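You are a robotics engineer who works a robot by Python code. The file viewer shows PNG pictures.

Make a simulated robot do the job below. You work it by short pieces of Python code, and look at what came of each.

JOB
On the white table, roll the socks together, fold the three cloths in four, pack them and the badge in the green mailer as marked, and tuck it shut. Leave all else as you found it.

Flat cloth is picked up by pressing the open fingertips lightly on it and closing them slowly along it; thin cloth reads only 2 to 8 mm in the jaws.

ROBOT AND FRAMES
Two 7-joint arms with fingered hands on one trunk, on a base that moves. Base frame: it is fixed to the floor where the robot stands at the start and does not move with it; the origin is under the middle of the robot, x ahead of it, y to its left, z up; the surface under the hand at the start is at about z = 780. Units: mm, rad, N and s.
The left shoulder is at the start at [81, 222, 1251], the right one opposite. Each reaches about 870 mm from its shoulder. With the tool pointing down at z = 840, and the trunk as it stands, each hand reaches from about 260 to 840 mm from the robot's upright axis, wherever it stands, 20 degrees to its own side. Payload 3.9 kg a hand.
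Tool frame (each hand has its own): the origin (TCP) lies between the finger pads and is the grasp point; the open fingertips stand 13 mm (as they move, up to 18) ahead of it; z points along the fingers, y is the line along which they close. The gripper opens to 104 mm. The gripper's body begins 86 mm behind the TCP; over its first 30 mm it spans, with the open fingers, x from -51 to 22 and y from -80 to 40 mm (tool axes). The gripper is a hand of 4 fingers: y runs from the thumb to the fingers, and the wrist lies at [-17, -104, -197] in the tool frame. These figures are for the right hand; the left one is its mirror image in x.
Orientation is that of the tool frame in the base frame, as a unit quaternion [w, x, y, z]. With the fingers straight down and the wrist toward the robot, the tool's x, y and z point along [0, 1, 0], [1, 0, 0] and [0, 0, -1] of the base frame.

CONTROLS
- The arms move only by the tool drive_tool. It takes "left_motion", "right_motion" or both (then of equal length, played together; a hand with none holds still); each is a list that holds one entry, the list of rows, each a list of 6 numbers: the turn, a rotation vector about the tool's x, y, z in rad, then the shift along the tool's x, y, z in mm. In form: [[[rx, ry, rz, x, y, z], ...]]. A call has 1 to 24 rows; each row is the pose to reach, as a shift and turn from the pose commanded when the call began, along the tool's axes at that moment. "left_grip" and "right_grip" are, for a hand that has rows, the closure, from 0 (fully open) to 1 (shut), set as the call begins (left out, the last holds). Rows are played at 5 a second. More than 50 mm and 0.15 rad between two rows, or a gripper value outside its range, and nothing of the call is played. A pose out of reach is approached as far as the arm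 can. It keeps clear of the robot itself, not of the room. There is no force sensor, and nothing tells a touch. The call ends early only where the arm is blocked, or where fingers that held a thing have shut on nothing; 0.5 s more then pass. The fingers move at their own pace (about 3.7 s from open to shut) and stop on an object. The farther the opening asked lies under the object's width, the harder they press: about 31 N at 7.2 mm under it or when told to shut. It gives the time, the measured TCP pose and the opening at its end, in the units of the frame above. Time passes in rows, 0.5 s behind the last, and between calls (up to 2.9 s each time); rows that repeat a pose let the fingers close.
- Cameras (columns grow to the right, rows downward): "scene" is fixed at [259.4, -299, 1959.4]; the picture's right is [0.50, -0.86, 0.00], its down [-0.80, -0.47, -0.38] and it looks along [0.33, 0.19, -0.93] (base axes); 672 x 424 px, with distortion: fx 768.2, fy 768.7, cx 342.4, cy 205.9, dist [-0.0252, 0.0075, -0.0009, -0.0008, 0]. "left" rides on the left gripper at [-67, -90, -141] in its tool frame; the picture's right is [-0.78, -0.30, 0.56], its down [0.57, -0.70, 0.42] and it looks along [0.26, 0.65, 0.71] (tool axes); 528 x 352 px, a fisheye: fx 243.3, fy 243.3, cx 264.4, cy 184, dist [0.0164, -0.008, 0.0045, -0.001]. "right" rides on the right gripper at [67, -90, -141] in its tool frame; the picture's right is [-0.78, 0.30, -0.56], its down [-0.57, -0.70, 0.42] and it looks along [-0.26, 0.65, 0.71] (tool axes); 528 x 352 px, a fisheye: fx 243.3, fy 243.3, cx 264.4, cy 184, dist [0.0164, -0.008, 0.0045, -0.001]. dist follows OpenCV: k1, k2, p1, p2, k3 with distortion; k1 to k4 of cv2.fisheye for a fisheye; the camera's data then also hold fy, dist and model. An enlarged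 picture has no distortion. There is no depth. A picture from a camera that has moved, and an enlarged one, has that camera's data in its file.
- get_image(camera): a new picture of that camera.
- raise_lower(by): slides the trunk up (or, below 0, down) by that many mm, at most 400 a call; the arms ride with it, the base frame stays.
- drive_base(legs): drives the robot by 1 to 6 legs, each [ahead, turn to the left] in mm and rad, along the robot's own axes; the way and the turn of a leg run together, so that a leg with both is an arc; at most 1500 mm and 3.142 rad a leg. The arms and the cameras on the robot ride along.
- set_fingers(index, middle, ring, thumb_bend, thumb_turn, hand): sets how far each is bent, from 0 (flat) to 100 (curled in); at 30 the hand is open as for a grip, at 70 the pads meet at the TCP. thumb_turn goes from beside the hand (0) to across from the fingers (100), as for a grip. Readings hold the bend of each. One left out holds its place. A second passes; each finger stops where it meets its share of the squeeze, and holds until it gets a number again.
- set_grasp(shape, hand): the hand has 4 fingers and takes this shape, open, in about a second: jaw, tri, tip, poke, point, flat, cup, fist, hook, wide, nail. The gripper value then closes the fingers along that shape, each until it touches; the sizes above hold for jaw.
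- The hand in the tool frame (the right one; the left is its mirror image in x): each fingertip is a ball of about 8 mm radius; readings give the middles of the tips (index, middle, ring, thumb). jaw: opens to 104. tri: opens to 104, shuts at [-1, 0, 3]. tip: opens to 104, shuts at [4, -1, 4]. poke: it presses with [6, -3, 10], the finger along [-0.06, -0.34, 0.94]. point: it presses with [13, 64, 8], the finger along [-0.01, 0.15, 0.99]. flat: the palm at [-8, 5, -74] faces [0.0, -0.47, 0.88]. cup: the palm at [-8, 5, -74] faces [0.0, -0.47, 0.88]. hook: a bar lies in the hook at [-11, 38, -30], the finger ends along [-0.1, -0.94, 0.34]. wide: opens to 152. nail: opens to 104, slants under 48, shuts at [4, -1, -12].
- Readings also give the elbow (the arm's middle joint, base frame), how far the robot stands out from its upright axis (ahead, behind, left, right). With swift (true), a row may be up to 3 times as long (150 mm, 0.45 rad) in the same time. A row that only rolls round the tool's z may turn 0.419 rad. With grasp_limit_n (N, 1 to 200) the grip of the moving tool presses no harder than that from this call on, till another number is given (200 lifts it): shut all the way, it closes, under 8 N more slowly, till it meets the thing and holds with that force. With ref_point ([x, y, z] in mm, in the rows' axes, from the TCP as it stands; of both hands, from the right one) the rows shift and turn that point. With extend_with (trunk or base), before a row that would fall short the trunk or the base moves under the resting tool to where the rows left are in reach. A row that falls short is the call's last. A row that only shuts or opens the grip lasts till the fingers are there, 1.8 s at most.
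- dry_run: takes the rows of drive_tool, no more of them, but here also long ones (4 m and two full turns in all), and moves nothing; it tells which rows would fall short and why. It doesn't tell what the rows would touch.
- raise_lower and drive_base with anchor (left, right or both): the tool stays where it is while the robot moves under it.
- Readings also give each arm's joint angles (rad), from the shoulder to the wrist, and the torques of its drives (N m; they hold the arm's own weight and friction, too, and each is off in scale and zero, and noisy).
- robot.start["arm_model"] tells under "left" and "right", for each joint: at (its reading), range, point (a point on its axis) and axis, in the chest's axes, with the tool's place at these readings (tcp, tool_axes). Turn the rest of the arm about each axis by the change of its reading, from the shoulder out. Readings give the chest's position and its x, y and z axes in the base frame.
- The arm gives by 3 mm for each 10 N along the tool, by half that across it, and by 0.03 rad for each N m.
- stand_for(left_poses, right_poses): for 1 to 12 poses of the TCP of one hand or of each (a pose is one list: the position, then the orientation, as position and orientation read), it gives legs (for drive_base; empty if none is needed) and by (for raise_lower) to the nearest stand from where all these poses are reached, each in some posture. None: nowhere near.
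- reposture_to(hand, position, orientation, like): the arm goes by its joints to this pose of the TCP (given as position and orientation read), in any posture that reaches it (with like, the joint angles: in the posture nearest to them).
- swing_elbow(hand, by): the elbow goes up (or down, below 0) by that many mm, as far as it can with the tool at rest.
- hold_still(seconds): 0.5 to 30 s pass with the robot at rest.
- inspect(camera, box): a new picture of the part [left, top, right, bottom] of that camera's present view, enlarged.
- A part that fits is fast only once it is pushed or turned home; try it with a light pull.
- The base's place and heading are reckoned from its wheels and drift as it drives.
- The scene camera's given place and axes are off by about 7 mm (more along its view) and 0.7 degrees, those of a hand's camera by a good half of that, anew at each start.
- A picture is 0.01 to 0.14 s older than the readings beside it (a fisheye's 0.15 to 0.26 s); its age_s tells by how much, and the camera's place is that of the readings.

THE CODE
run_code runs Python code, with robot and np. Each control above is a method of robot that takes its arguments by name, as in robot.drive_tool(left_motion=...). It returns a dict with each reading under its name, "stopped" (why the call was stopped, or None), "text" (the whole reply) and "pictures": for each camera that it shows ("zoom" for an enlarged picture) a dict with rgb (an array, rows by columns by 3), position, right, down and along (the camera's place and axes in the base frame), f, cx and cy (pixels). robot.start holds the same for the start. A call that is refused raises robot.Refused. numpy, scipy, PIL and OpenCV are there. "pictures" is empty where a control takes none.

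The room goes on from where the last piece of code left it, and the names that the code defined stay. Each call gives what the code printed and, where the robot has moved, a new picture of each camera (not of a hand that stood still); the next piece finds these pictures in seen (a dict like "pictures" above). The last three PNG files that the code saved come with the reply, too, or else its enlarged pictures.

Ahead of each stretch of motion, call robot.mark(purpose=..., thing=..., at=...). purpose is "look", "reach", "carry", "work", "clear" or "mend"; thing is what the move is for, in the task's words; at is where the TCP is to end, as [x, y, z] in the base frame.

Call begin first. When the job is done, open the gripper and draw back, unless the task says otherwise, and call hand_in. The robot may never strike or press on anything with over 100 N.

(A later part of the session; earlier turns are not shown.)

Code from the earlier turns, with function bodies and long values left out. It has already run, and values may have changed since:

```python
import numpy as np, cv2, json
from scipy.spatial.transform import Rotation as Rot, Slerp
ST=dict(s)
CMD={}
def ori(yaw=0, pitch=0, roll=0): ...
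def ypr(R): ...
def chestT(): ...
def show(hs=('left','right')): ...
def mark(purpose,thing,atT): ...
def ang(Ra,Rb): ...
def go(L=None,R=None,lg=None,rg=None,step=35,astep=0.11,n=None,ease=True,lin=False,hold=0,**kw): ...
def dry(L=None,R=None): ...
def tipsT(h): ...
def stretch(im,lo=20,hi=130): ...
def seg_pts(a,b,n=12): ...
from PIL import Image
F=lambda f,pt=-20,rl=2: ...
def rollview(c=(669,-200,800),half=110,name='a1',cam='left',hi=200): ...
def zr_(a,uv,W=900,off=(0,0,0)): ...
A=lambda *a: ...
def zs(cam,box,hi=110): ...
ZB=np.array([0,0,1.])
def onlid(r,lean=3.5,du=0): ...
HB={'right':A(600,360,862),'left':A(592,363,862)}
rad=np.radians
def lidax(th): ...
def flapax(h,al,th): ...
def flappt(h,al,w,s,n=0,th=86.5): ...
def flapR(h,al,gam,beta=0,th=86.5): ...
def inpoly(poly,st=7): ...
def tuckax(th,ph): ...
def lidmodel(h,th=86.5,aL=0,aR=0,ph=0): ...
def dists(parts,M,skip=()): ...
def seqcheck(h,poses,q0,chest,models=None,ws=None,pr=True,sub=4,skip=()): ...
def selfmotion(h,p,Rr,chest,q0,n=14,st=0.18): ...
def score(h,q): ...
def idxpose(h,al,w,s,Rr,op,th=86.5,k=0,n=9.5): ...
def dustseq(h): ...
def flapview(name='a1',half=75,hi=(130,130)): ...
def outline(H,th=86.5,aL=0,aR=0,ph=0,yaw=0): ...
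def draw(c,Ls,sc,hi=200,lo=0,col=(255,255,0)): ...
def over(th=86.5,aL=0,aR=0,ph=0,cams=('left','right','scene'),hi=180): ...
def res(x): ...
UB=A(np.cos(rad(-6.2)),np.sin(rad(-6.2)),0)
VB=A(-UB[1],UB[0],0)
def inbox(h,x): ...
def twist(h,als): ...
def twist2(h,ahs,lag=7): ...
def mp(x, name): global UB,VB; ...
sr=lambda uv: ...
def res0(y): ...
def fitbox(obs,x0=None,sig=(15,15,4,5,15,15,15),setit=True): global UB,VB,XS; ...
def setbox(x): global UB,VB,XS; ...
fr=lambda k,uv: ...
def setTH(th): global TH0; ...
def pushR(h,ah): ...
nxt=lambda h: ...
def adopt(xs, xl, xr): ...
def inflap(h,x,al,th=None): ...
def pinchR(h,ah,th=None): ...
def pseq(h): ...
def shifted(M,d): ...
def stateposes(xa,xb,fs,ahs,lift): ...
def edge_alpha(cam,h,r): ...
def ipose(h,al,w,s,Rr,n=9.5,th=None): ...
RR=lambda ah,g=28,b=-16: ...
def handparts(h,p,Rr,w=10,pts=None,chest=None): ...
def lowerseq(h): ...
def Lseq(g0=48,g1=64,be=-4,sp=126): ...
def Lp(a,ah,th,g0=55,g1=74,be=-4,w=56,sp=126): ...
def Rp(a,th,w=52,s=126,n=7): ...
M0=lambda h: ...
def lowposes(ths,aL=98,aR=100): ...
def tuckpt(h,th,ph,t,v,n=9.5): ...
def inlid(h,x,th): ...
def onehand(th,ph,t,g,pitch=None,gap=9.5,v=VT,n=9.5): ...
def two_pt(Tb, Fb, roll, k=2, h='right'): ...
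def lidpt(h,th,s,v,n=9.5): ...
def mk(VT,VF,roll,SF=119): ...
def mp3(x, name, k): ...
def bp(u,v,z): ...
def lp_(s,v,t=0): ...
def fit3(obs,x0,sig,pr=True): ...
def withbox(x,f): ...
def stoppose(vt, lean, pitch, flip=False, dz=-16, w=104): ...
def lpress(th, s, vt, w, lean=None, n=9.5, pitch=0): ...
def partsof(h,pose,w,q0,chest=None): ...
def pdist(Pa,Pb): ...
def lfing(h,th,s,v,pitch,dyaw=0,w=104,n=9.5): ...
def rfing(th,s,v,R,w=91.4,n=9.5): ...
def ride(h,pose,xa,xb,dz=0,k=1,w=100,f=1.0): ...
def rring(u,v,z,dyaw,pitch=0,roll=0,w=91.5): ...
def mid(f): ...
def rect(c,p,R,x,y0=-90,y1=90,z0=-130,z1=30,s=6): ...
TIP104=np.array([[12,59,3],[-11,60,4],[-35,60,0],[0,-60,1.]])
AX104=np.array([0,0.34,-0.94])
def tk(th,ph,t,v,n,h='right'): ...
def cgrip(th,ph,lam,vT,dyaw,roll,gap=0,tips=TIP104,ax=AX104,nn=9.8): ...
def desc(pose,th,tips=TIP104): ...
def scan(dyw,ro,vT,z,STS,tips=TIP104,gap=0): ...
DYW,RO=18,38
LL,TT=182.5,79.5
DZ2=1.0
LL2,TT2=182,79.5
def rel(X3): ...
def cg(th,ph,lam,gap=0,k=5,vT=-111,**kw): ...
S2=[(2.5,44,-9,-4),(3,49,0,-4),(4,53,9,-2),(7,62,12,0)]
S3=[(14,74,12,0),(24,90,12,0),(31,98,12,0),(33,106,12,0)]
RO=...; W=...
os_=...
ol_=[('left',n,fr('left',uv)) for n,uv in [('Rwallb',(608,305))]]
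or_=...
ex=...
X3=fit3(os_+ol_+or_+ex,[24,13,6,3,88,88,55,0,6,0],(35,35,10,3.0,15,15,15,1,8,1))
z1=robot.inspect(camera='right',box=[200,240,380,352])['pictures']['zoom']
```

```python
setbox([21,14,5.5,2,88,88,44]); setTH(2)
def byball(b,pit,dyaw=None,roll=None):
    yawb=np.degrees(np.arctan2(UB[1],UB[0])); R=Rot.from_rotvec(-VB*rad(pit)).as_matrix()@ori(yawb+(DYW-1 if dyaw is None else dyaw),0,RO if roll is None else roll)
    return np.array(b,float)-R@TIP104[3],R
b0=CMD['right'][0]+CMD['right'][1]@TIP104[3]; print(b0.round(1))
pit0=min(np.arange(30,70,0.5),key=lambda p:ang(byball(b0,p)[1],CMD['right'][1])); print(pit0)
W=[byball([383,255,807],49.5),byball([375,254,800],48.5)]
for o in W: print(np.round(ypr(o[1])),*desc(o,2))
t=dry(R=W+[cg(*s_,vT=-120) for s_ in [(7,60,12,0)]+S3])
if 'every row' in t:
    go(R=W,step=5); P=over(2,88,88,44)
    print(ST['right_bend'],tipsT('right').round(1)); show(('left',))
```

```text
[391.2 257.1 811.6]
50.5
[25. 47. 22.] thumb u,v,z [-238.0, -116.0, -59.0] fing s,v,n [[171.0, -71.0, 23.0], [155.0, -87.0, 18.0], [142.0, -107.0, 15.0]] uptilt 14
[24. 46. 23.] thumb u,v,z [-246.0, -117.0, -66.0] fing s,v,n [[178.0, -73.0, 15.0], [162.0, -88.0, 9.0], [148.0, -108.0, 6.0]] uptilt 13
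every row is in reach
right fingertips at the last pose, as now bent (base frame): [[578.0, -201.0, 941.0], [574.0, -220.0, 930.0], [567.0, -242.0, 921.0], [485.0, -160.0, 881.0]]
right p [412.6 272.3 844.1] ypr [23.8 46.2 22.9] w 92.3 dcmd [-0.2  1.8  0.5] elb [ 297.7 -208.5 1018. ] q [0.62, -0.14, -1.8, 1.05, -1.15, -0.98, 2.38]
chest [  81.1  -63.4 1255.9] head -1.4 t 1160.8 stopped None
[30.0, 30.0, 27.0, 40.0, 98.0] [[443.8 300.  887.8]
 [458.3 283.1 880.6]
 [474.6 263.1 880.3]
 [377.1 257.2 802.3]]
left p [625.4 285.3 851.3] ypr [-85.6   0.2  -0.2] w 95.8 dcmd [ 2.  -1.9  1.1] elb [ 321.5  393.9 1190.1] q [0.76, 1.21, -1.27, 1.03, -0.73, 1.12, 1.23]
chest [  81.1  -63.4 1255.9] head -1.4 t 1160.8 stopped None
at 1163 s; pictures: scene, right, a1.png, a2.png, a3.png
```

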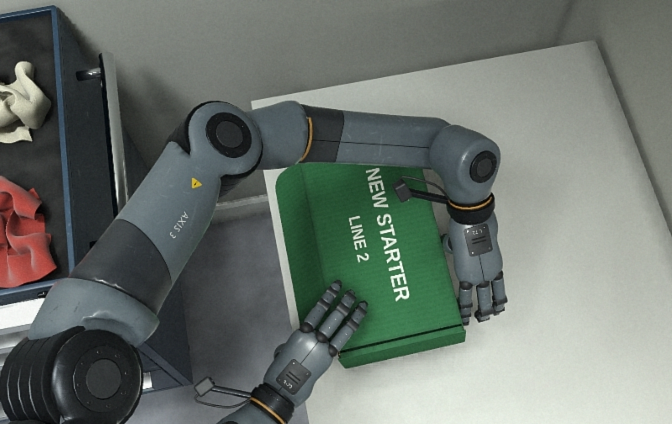

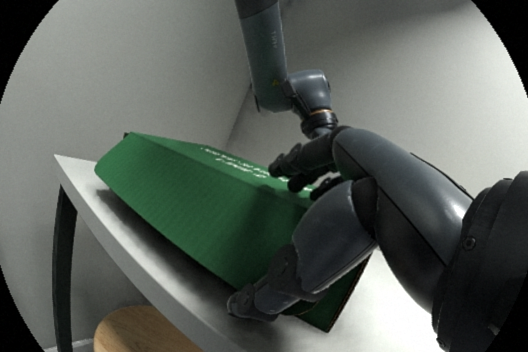

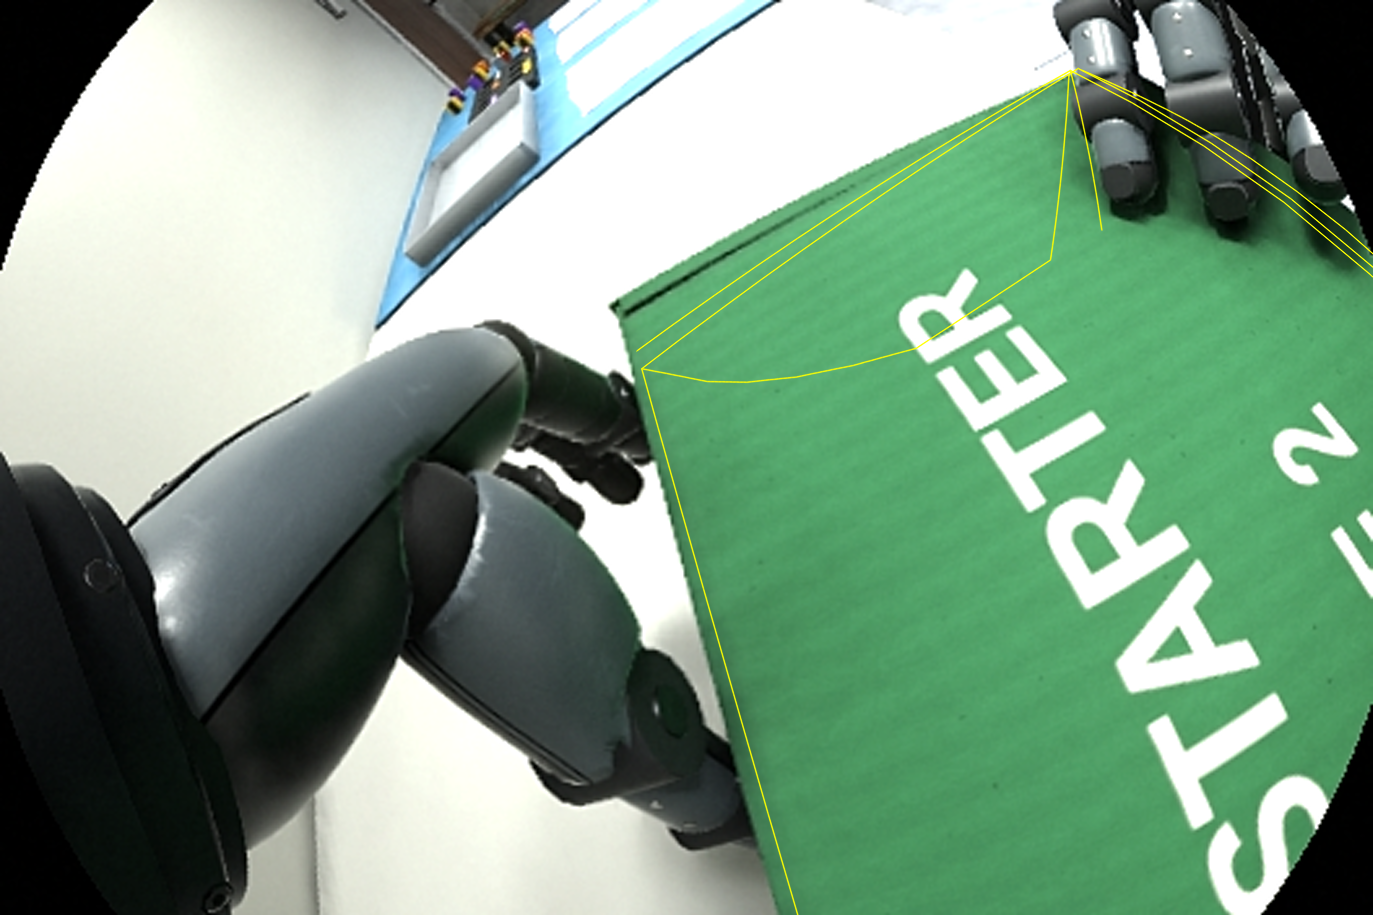

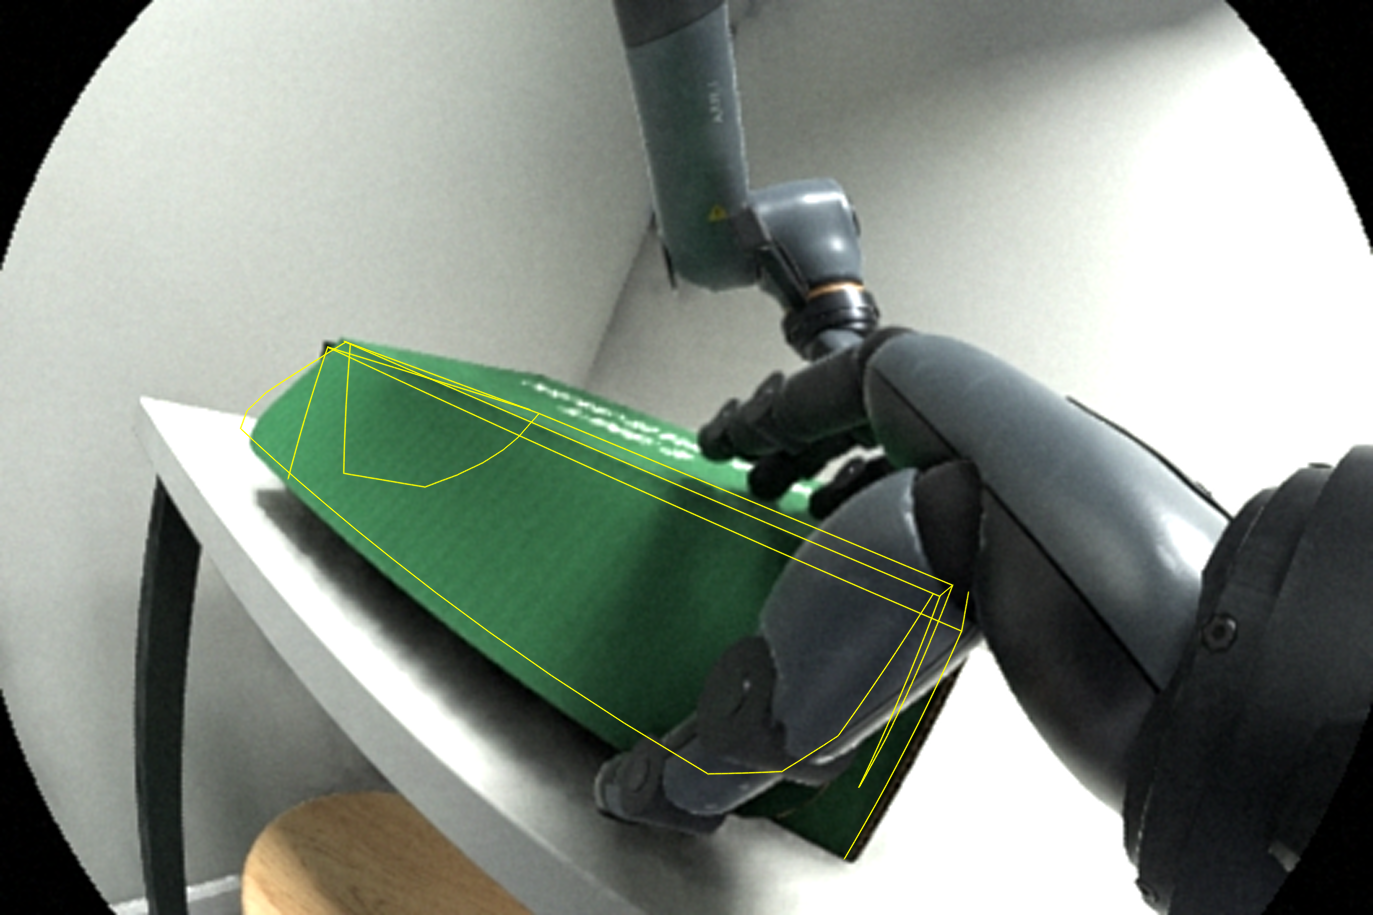

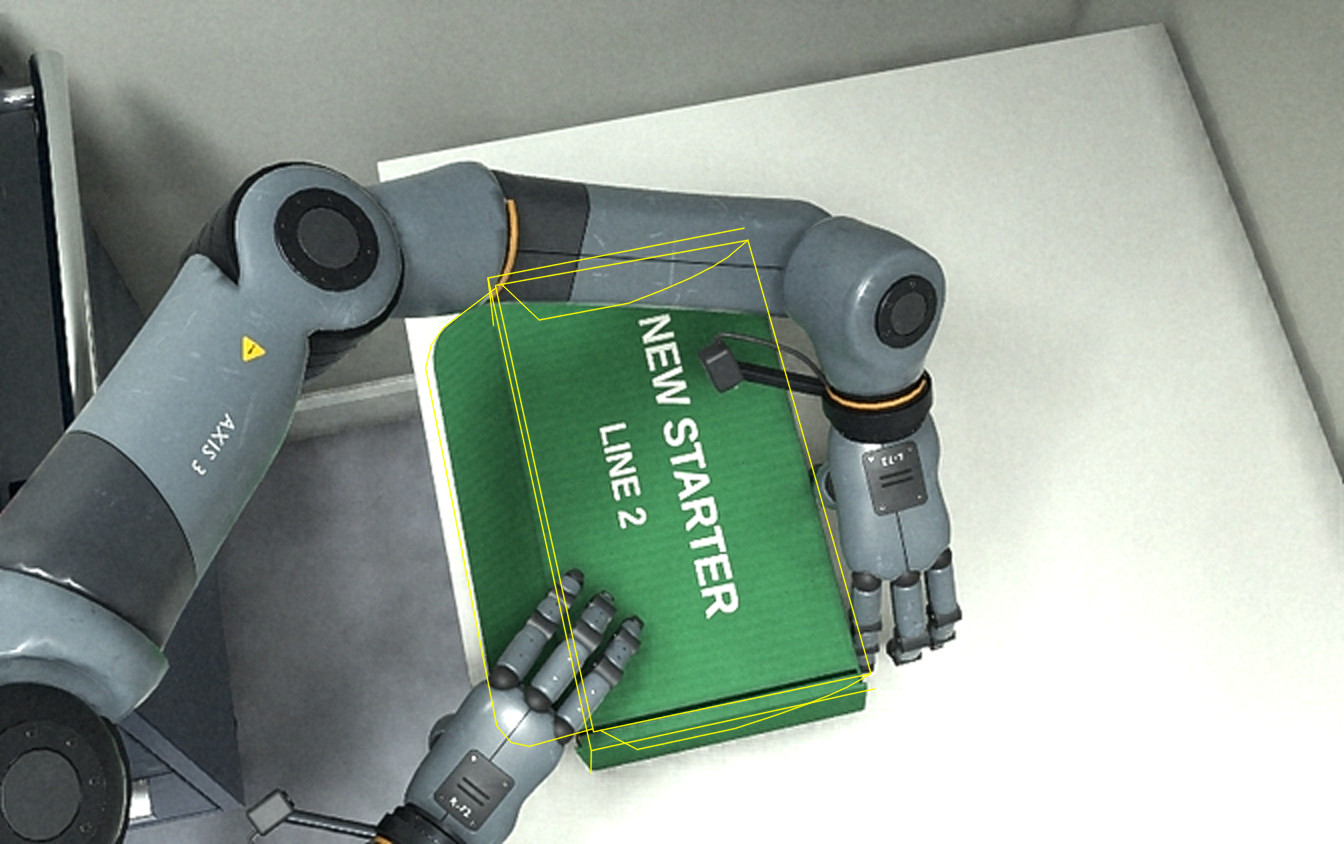

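```python
pL,RL=CMD['left']
go(L=[(pL+7.5*UB,RL)],n=2); setbox([27,14.5,5.4,2,88,88,42]); P=over(2,88,88,42)
print(ST['right_bend'],tipsT('right').round(1)); show(('right',))
```

```text
left p [631.5 286.5 850.9] ypr [-86.    0.   -0.1] w 95.4 dcmd [ 0.6 -0.6  0.7] elb [ 326.8  389.1 1187.1] q [0.78, 1.18, -1.28, 0.99, -0.73, 1.14, 1.23]
chest [  80.7  -63.3 1256. ] head -1.4 t 1165.6 stopped None
[30.0, 30.0, 33.0, 40.0, 99.0] [[444.9 300.2 889.1]
 [459.4 283.3 881.9]
 [470.7 264.1 876.3]
 [378.5 256.6 803.9]]
right p [413.7 272.6 845.4] ypr [23.6 46.2 23.1] w 92.1 dcmd [0.9 2.1 1.8] elb [ 298.4 -208.9 1018.1] q [0.62, -0.14, -1.8, 1.05, -1.15, -0.98, 2.39]
chest [  80.7  -63.3 1256. ] head -1.4 t 1165.6 stopped None
at 1168 s; pictures: scene, left, a1.png, a2.png, a3.png
```

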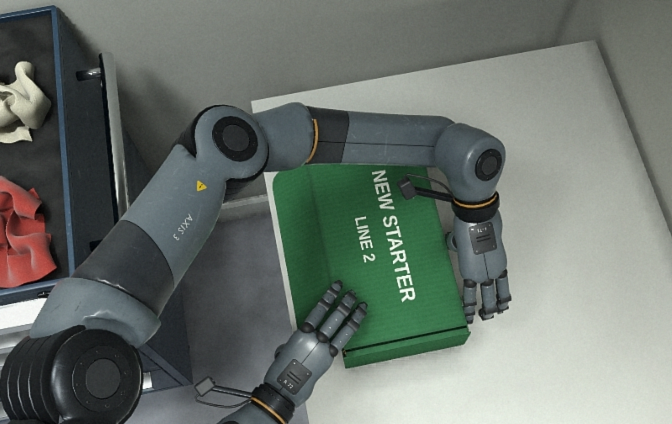

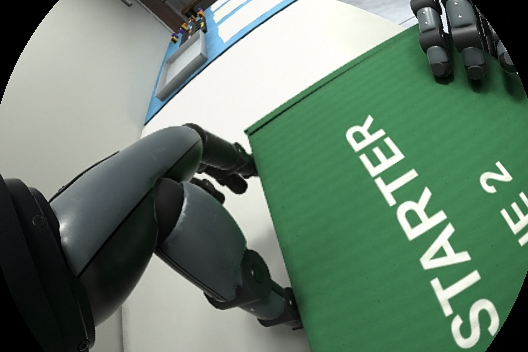

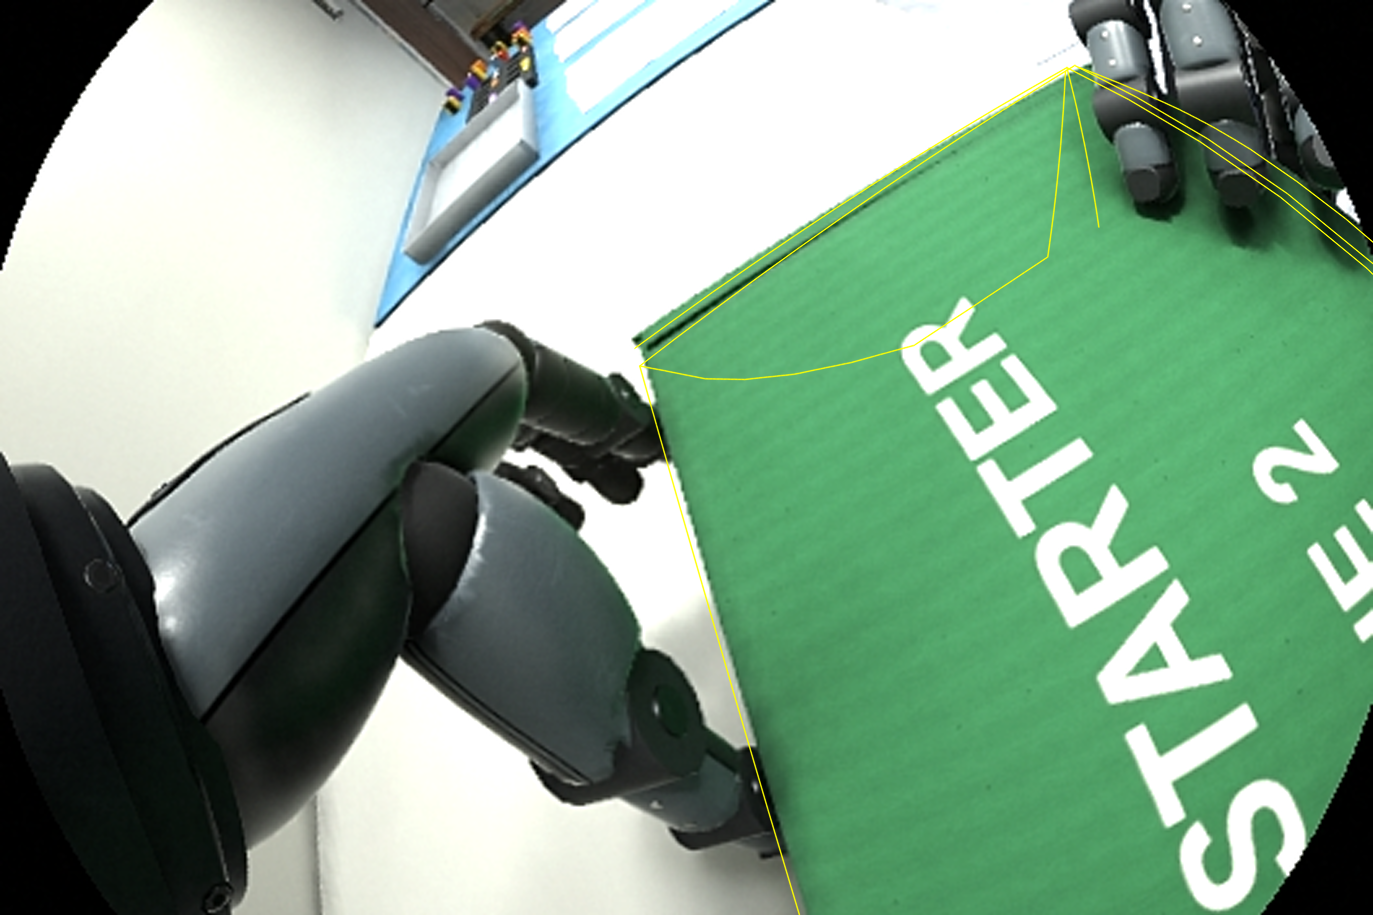

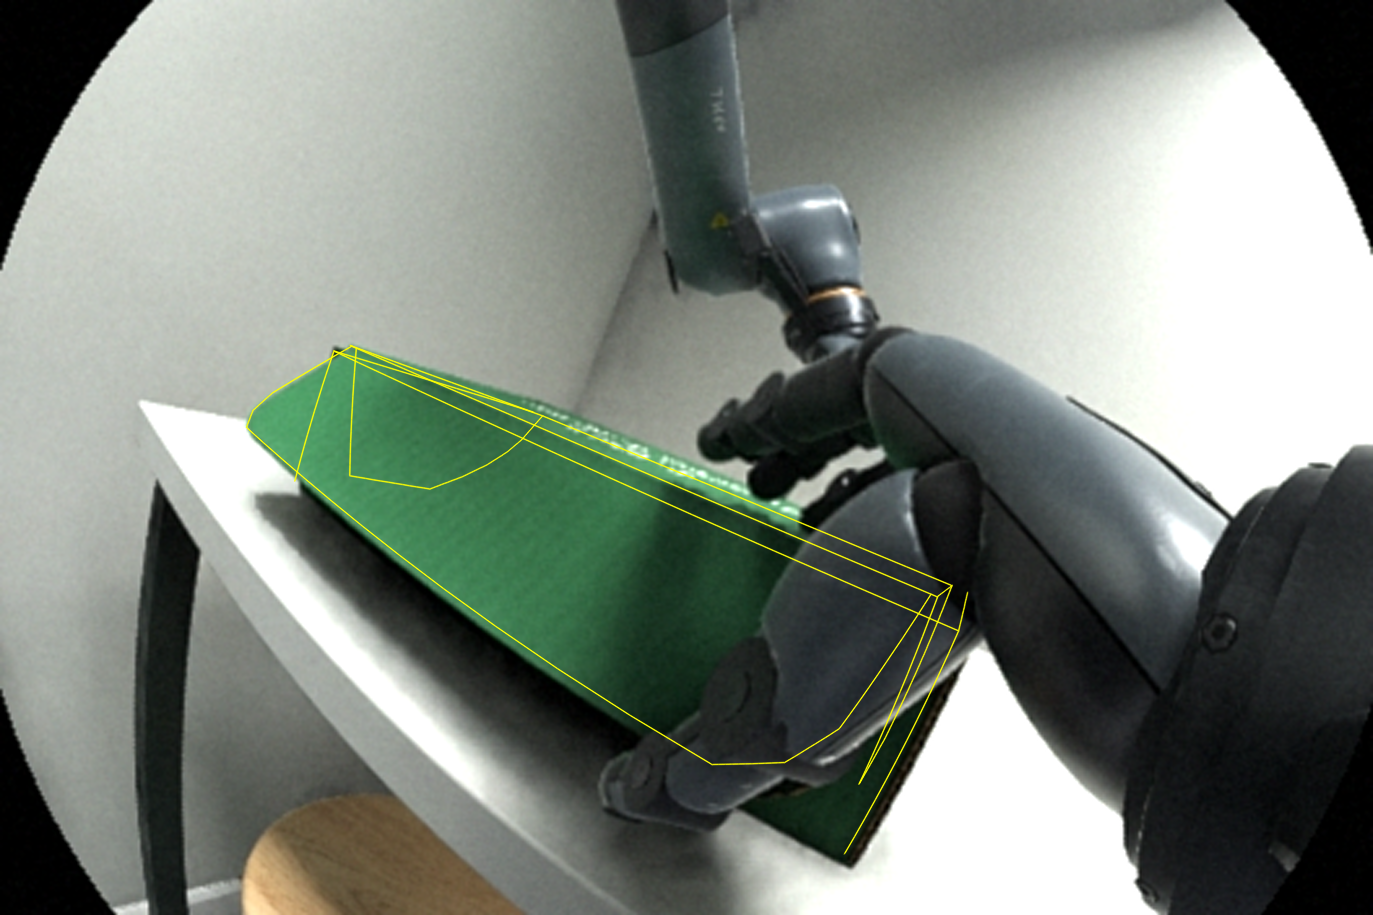

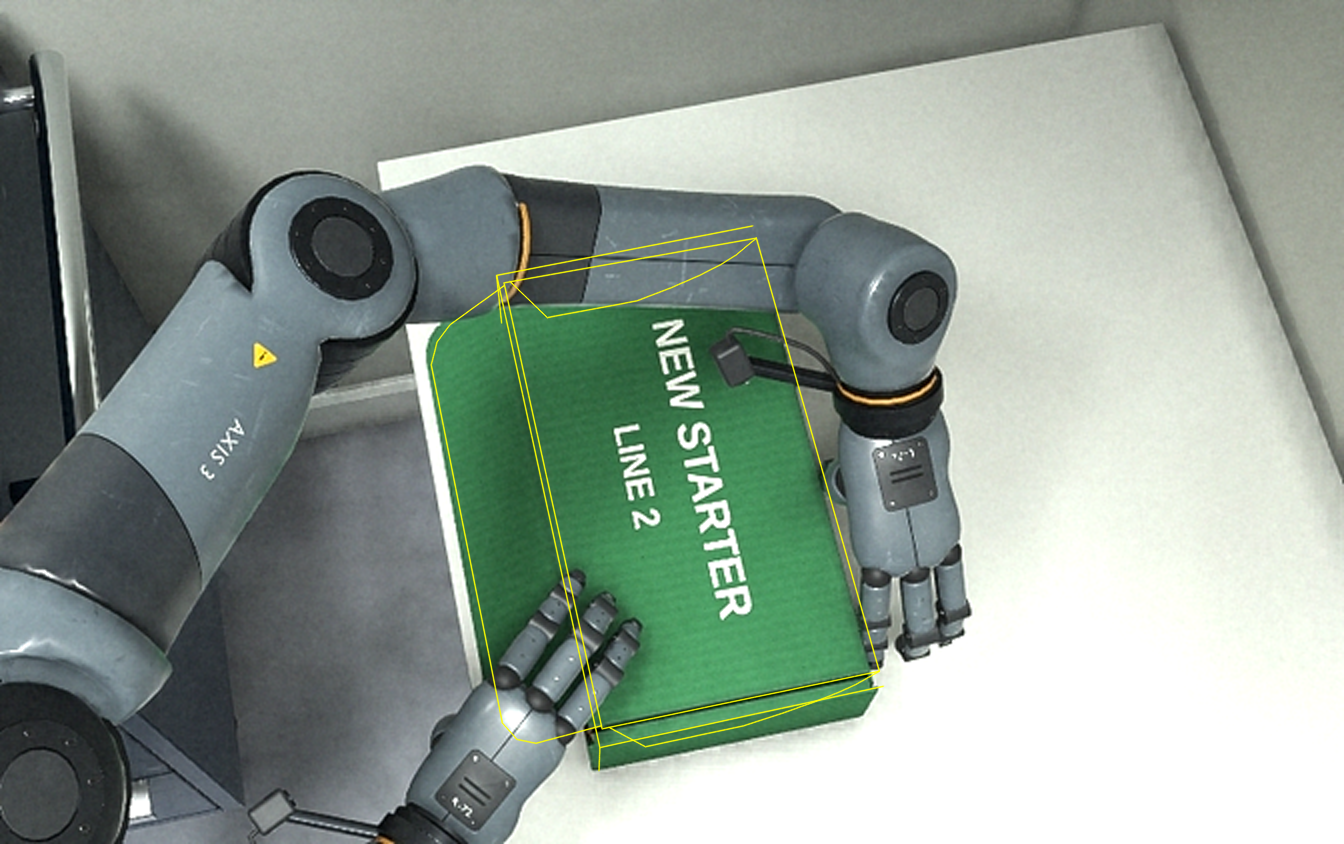

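```python
os_=[('scene',n,sr(uv)) for n,uv in [('Rwallb',(877,691)),('Rfootb',(863,715)),('Rfootf',(594,769))]]
ol_=[('left',n,fr('left',uv)) for n,uv in [('Rwallb',(633,340))]]
or_=[('right',n,fr('right',uv)) for n,uv in [('Lwallb',(538,401)),('Lwallf',(333,347)),('Rfootf',(851,868)),('Lcrease',(352,345))]]
ex=[('left','hinge',fr('left',(673,450))),('left','hinge',fr('left',(787,850))),('left','Rtopo',fr('left',(850,196))),
    ('right','tip',fr('right',(330,508))),('right','tip',fr('right',(560,683))),('right','crease',fr('right',(560,432))),('right','crease',fr('right',(720,492))),
    ('scene','tip',sr((434,400))),('scene','tip',sr((472,620)))]
X3=fit3(os_+ol_+or_+ex,[27,13,5,2,88,88,42,0,0,0],(35,35,10,3.0,15,15,15,1,8,1)); rel(X3)
tipE=mp3(X3,lp_(LL,-120,TT),'right'); b=tipsT('right')[3]; a=CMD['right'][1]@AX104
m=np.cross(a,VB); m/=np.linalg.norm(m); lam=np.linalg.lstsq(np.c_[a,VB,m],tipE-b,rcond=None)[0]; print('tip',tipE.round(1),'lam,dv,dist',lam.round(1))
z1=robot.inspect(camera='right',box=[200,240,380,352])['pictures']['zoom']
Image.fromarray(cv2.resize(stretch(z1['rgb'],0,120),None,fx=2,fy=2,interpolation=cv2.INTER_CUBIC)).save('a1.png')
```

```text
dx dy yaw th aL aR ph dz pitch roll [25.8 12.7  5.2  2.3 88.  88.  41.4 -0.1  1.   0.7] cost 17.6 [('s:Rwallb', 0.4), ('s:Rfootb', 0.4), ('s:Rfootf', 1.7), ('l:Rwallb', 2.5), ('r:Lwallb', 2.2), ('r:Lwallf', 0.4), ('r:Rfootf', 1.6), ('r:Lcrease', 2.0), ('l:hinge', 1.3), ('l:hinge', 1.1), ('l:Rtopo', 0.8), ('r:tip', 1.4), ('r:tip', 0.7), ('r:crease', 0.4), ('r:crease', 2.4), ('s:tip', 0.1), ('s:tip', 1.4)]
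thumb t,v,n 90.9 -114.5 -11.0
fingers s,n [179.8 164.8 153.1] [17.8 11.1  6.1]
left tips u,z [ 9.7 10.7] [-18.6 -19.2]
tip [380.1 250.9 819.6] lam,dv,dist [17.2  2.8 -5.1]
at 1170 s; pictures: a1.png
```

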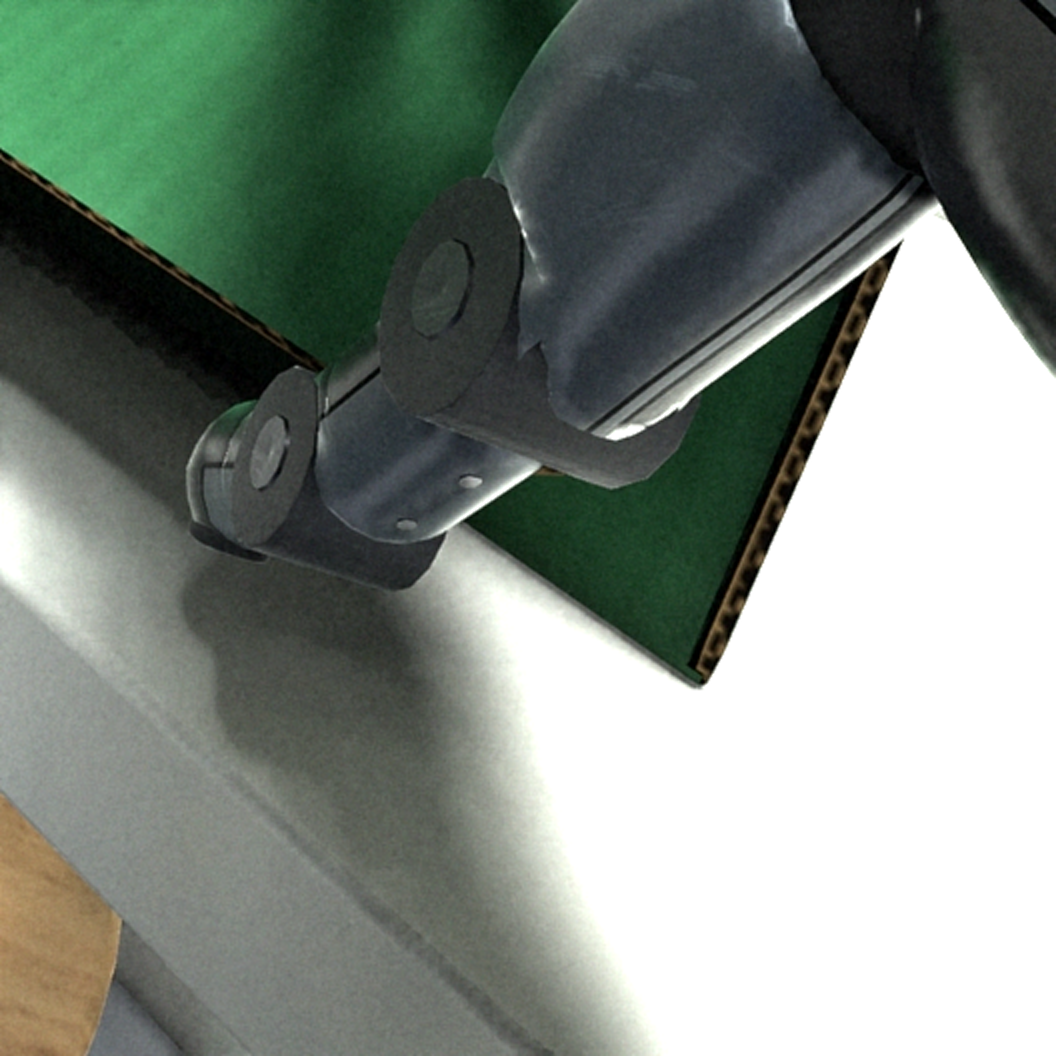

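```python
setbox([26.3,12.7,5.2,2.3,88,88,41]); setTH(2.3)
print('now',np.round(ypr(CMD['right'][1])),*desc(CMD['right'],2.3))
S4=[(2.6,41,17,-3,0),(8,48,17,0,2),(15,61,16,0,3),(22,75,15,0,4)]; S5=[(28,88,14,0,4),(33,99,12,0,4),(34.5,106,12,0,4)]
W=[cg(*s_,vT=-120) for s_ in S4+S5]
for s_,o in zip(S4+S5,W): print(s_,np.round(ypr(o[1])),*desc(o,s_[0]))
t=dry(R=W[1:])
r=seqcheck('right',W,ST['right_joint angles'],chestT(),[lidmodel('right',s_[0],88,88,s_[1]) for s_ in S4+S5],[104]*len(W))
PLt=partsof('left',CMD['left'],104,ST['left_joint angles']); print([pdist(x[3],PLt) for x in r])
```

```text
now [24. 46. 23.] thumb u,v,z [-250.0, -117.0, -66.0] fing s,v,n [[183.0, -72.0, 14.0], [167.0, -88.0, 8.0], [153.0, -108.0, 5.0]] uptilt 13
(2.6, 41, 17, -3, 0) [22. 42. 25.] thumb u,v,z [-251.0, -112.0, -56.0] fing s,v,n [[177.0, -67.0, 18.0], [161.0, -83.0, 11.0], [148.0, -102.0, 7.0]] uptilt 8
(8, 48, 17, 0, 2) [22. 42. 25.] thumb u,v,z [-246.0, -112.0, -41.0] fing s,v,n [[176.0, -67.0, 18.0], [160.0, -83.0, 13.0], [146.0, -102.0, 10.0]] uptilt 9
(15, 61, 16, 0, 3) [22. 42. 25.] thumb u,v,z [-235.0, -112.0, -24.0] fing s,v,n [[170.0, -67.0, 14.0], [154.0, -83.0, 11.0], [140.0, -103.0, 10.0]] uptilt 9
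(22, 75, 15, 0, 4) [22. 41. 26.] thumb u,v,z [-221.0, -113.0, -8.0] fing s,v,n [[160.0, -68.0, 12.0], [143.0, -84.0, 11.0], [129.0, -103.0, 11.0]] uptilt 7
(28, 88, 14, 0, 4) [21. 37. 28.] thumb u,v,z [-205.0, -113.0, 5.0] fing s,v,n [[146.0, -68.0, 12.0], [129.0, -84.0, 11.0], [115.0, -104.0, 12.0]] uptilt 4
(33, 99, 12, 0, 4) [19. 30. 31.] thumb u,v,z [-191.0, -114.0, 17.0] fing s,v,n [[129.0, -69.0, 13.0], [112.0, -85.0, 12.0], [98.0, -105.0, 12.0]] uptilt -4
(34.5, 106, 12, 0, 4) [18. 27. 32.] thumb u,v,z [-182.0, -114.0, 19.0] fing s,v,n [[117.0, -69.0, 14.0], [100.0, -85.0, 12.0], [86.0, -105.0, 12.0]] uptilt -7
every row is in reach
right fingertips at the last pose, as now bent (base frame): [[581.0, -206.0, 944.0], [577.0, -225.0, 932.0], [570.0, -247.0, 924.0], [490.0, -164.0, 887.0]]
0 [415. 276. 851.] [22. 42. 25.] err 0 mg 0.27 2 [0.61, -0.13, -1.76, 1.11, -1.07, -0.94, 2.33] {'lid': (1, 'ring'), 'dustR': (22, 'ring2'), 'tuck': (3, 'thumb2'), 'box': (21, 'index')}
1 [420. 276. 866.] [22. 42. 25.] err 0 mg 0.29 2 [0.63, -0.11, -1.74, 1.16, -1.05, -0.94, 2.28] {'lid': (4, 'ring'), 'dustR': (21, 'ring2'), 'tuck': (2, 'thumb2'), 'box': (37, 'index')}
2 [431. 275. 883.] [22. 42. 25.] err 0 mg 0.31 2 [0.65, -0.09, -1.7, 1.21, -1.01, -0.93, 2.23] {'lid': (3, 'ring'), 'dustR': (14, 'ring2'), 'tuck': (0, 'thumb2')}
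3 [447. 274. 897.] [22. 41. 26.] err 0 mg 0.33 2 [0.67, -0.07, -1.66, 1.26, -0.95, -0.9, 2.19] {'lid': (0, 'palm'), 'dustR': (6, 'palm'), 'tuck': (-1, 'thumb2'), 'box': (27, 'thumbtip')}
4 [464. 274. 908.] [21. 37. 28.] err 0 mg 0.35 2 [0.69, -0.05, -1.6, 1.29, -0.85, -0.85, 2.13] {'lid': (-11, 'palm'), 'dustR': (-7, 'palm'), 'tuck': (-9, 'palm'), 'box': (12, 'thumbtip')}
5 [483. 272. 914.] [19. 30. 31.] err 0 mg 0.37 2 [0.71, -0.03, -1.54, 1.34, -0.67, -0.8, 2.05] {'lid': (-11, 'palm'), 'dustR': (-11, 'palm'), 'tuck': (-8, 'palm'), 'box': (10, 'thumbtip')}
6 [493. 272. 913.] [18. 27. 32.] err 0 mg 0.37 2 [0.72, -0.03, -1.52, 1.33, -0.6, -0.77, 2.03] {'lid': (-9, 'palm'), 'dustR': (-9, 'palm'), 'tuck': (-8, 'palm'), 'box': (11, 'thumbtip')}
[(130, 'index', 'cam'), (118, 'index', 'cam'), (102, 'index', 'cam'), (85, 'index', 'cam'), (70, 'index', 'cam'), (50, 'ring', 'palm'), (39, 'ring', 'palm')]
at 1172 s; pictures: scene
```

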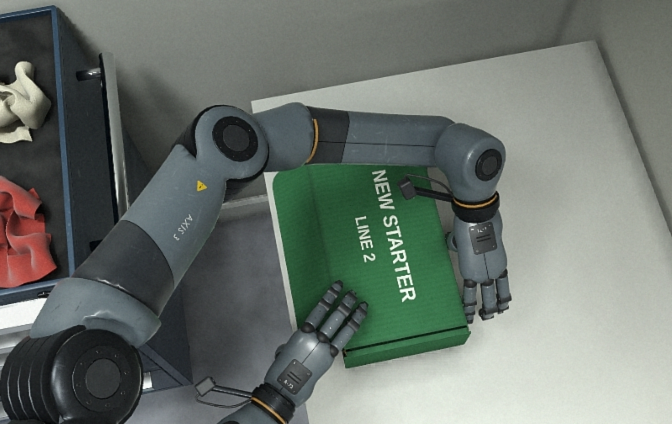

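```python
def fine(p,R,tips=TIP104):
    T=lambda v:p+R@np.array(v,float); out=[]
    out.append(('palm',np.array([T((x,y+6.1,-74+0.534*(y-5)-12.4)) for x in(-38,-25,-12,0,11) for y in np.arange(-35,19,6)]),13))
    for nm,t,x0,kn,pip in zip(('index','middle','ring'),tips[:3],(12,-12,-37),((33,-78),(33,-82),(31,-82)),((51,-32),(58,-40),(56,-42))):
        out.append((nm+'P',np.vstack([seg_pts(T((x0,*kn)),T((x0,*pip)),8),seg_pts(T((x0,*pip)),T((t[0],t[1]-1,t[2]-14)),5)]),9.5))
    out.append(('thMP',seg_pts(T((0,-50,-28)),T((0,-42,-48.5)),4),11)); out.append(('thMC',seg_pts(T((0,-40,-55)),T((0,-27,-88)),5),14.5)); out.append(('thtip',np.array([T(tips[3])]),8.5))
    return out
def finemodel(th,ph):
    es,no=lidax(th); et,mt=tuckax(th,ph); H=HB['right']+[0,0,DZ2]
    vs=np.arange(-162,0,4.)
    return {'lid':np.array([H+s*es+v*VB+1.5*no for s in np.arange(50,183,3.) for v in vs]),'tuck':np.array([H+LL2*es+t*et+v*VB+1.5*mt for t in np.arange(0,62,3.) for v in vs[1:]]),
            'wall':np.array([H+u*UB+v*VB+z*ZB for u in(-187.5,-184.5) for v in np.arange(-171,0,3.) for z in(-1,-10,-20,-30)])}
def cg2(th,ph,lam,gap,k,roll,dyw=17,vT=-120):
    global RO,DYW
    sv=RO,DYW; RO,DYW=roll,dyw+1
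    try: return cg(th,ph,lam,gap,k,vT=vT)
    finally: RO,DYW=sv
S4=[(8,48,18,0,2,41),(15,61,17,0,3,37),(22,75,16,0,4,31)]; S5=[(28,88,14,0,4,26),(33,99,12,0,4,22),(35,106,11,0,4,21)]
W=[cg2(*s_) for s_ in S4+S5]
for s_,o in zip(S4+S5,W): print(s_,np.round(ypr(o[1])),*desc(o,s_[0]),dists(fine(*o),finemodel(*s_[:2])))
t=dry(R=W)
```

```text
(8, 48, 18, 0, 2, 41) [22. 43. 25.] thumb u,v,z [-246.0, -111.0, -42.0] fing s,v,n [[177.0, -66.0, 17.0], [160.0, -82.0, 13.0], [147.0, -102.0, 10.0]] uptilt 10 {'lid': (7, 'ringP'), 'tuck': (13, 'thMP'), 'wall': (40, 'middleP')}
(15, 61, 17, 0, 3, 37) [22. 42. 21.] thumb u,v,z [-234.0, -112.0, -26.0] fing s,v,n [[168.0, -67.0, 13.0], [153.0, -84.0, 11.0], [140.0, -105.0, 10.0]] uptilt 11 {'lid': (6, 'ringP'), 'tuck': (10, 'indexP'), 'wall': (39, 'thtip')}
(22, 75, 16, 0, 4, 31) [22. 42. 15.] thumb u,v,z [-218.0, -114.0, -11.0] fing s,v,n [[158.0, -69.0, 11.0], [144.0, -87.0, 12.0], [133.0, -108.0, 14.0]] uptilt 14 {'lid': (6, 'indexP'), 'tuck': (9, 'thMP'), 'wall': (22, 'thtip')}
(28, 88, 14, 0, 4, 26) [21. 39. 12.] thumb u,v,z [-203.0, -116.0, 2.0] fing s,v,n [[145.0, -70.0, 11.0], [132.0, -89.0, 14.0], [123.0, -111.0, 18.0]] uptilt 14 {'lid': (6, 'indexP'), 'tuck': (8, 'thMP'), 'wall': (7, 'thtip')}
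(33, 99, 12, 0, 4, 22) [19. 32. 11.] thumb u,v,z [-189.0, -117.0, 14.0] fing s,v,n [[126.0, -71.0, 12.0], [114.0, -91.0, 14.0], [107.0, -113.0, 19.0]] uptilt 8 {'lid': (6, 'palm'), 'tuck': (4, 'thMP'), 'wall': (7, 'thtip')}
(35, 106, 11, 0, 4, 21) [18. 27. 12.] thumb u,v,z [-180.0, -118.0, 19.0] fing s,v,n [[112.0, -71.0, 12.0], [100.0, -91.0, 14.0], [93.0, -114.0, 18.0]] uptilt 3 {'lid': (2, 'palm'), 'tuck': (1, 'thMP'), 'wall': (12, 'thtip')}
every row is in reach
right fingertips at the last pose, as now bent (base frame): [[582.0, -210.0, 940.0], [573.0, -230.0, 935.0], [562.0, -252.0, 933.0], [488.0, -167.0, 886.0]]
at 1174 s; pictures: scene
```

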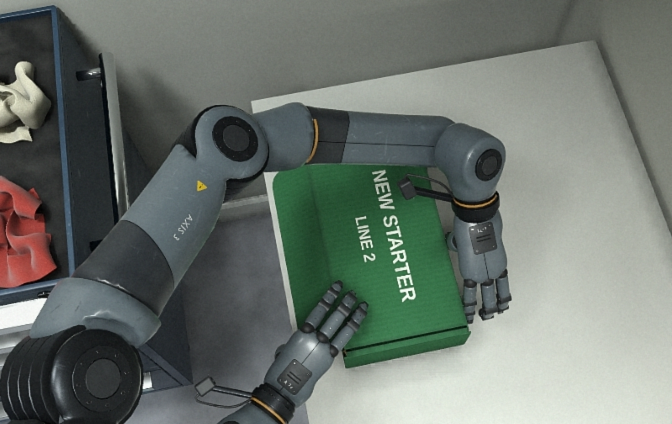

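```python
W=[cg2(*s_,vT=-122) for s_ in S4]
t=dry(R=W)
if 'every row' in t:
    mark('work','tuck flap of the green mailer',W[-1][0])
    go(R=W,step=7,astep=0.05); P=over(22,88,88,75)
    print(ST['right_bend'],tipsT('right').round(1)); show(('left',))
```

```text
every row is in reach
right fingertips at the last pose, as now bent (base frame): [[545.0, -165.0, 936.0], [539.0, -187.0, 930.0], [531.0, -210.0, 928.0], [464.0, -138.0, 858.0]]
right p [447.5 272.3 895.3] ypr [21.7 41.7 15.6] w 91.6 dcmd [-0.4  1.4 -0.5] elb [ 305.2 -204.2 1024. ] q [0.64, -0.15, -1.68, 1.22, -0.88, -1.06, 2.01]
chest [  81.2  -63.1 1256.2] head -1.4 t 1178.7 stopped None
[30.0, 30.0, 30.0, 40.0, 98.0] [[483.6 300.6 934.6]
 [496.4 281.5 930.4]
 [507.1 260.  927.7]
 [409.5 257.4 857.6]]
left p [633.1 287.2 850.9] ypr [-86.    0.   -0.1] w 93.4 dcmd [2.2 0.1 0.7] elb [ 327.4  388.8 1186.8] q [0.78, 1.18, -1.28, 0.98, -0.73, 1.14, 1.22]
chest [  81.2  -63.1 1256.2] head -1.4 t 1178.7 stopped None
at 1181 s; pictures: scene, right, a1.png, a2.png, a3.png
```

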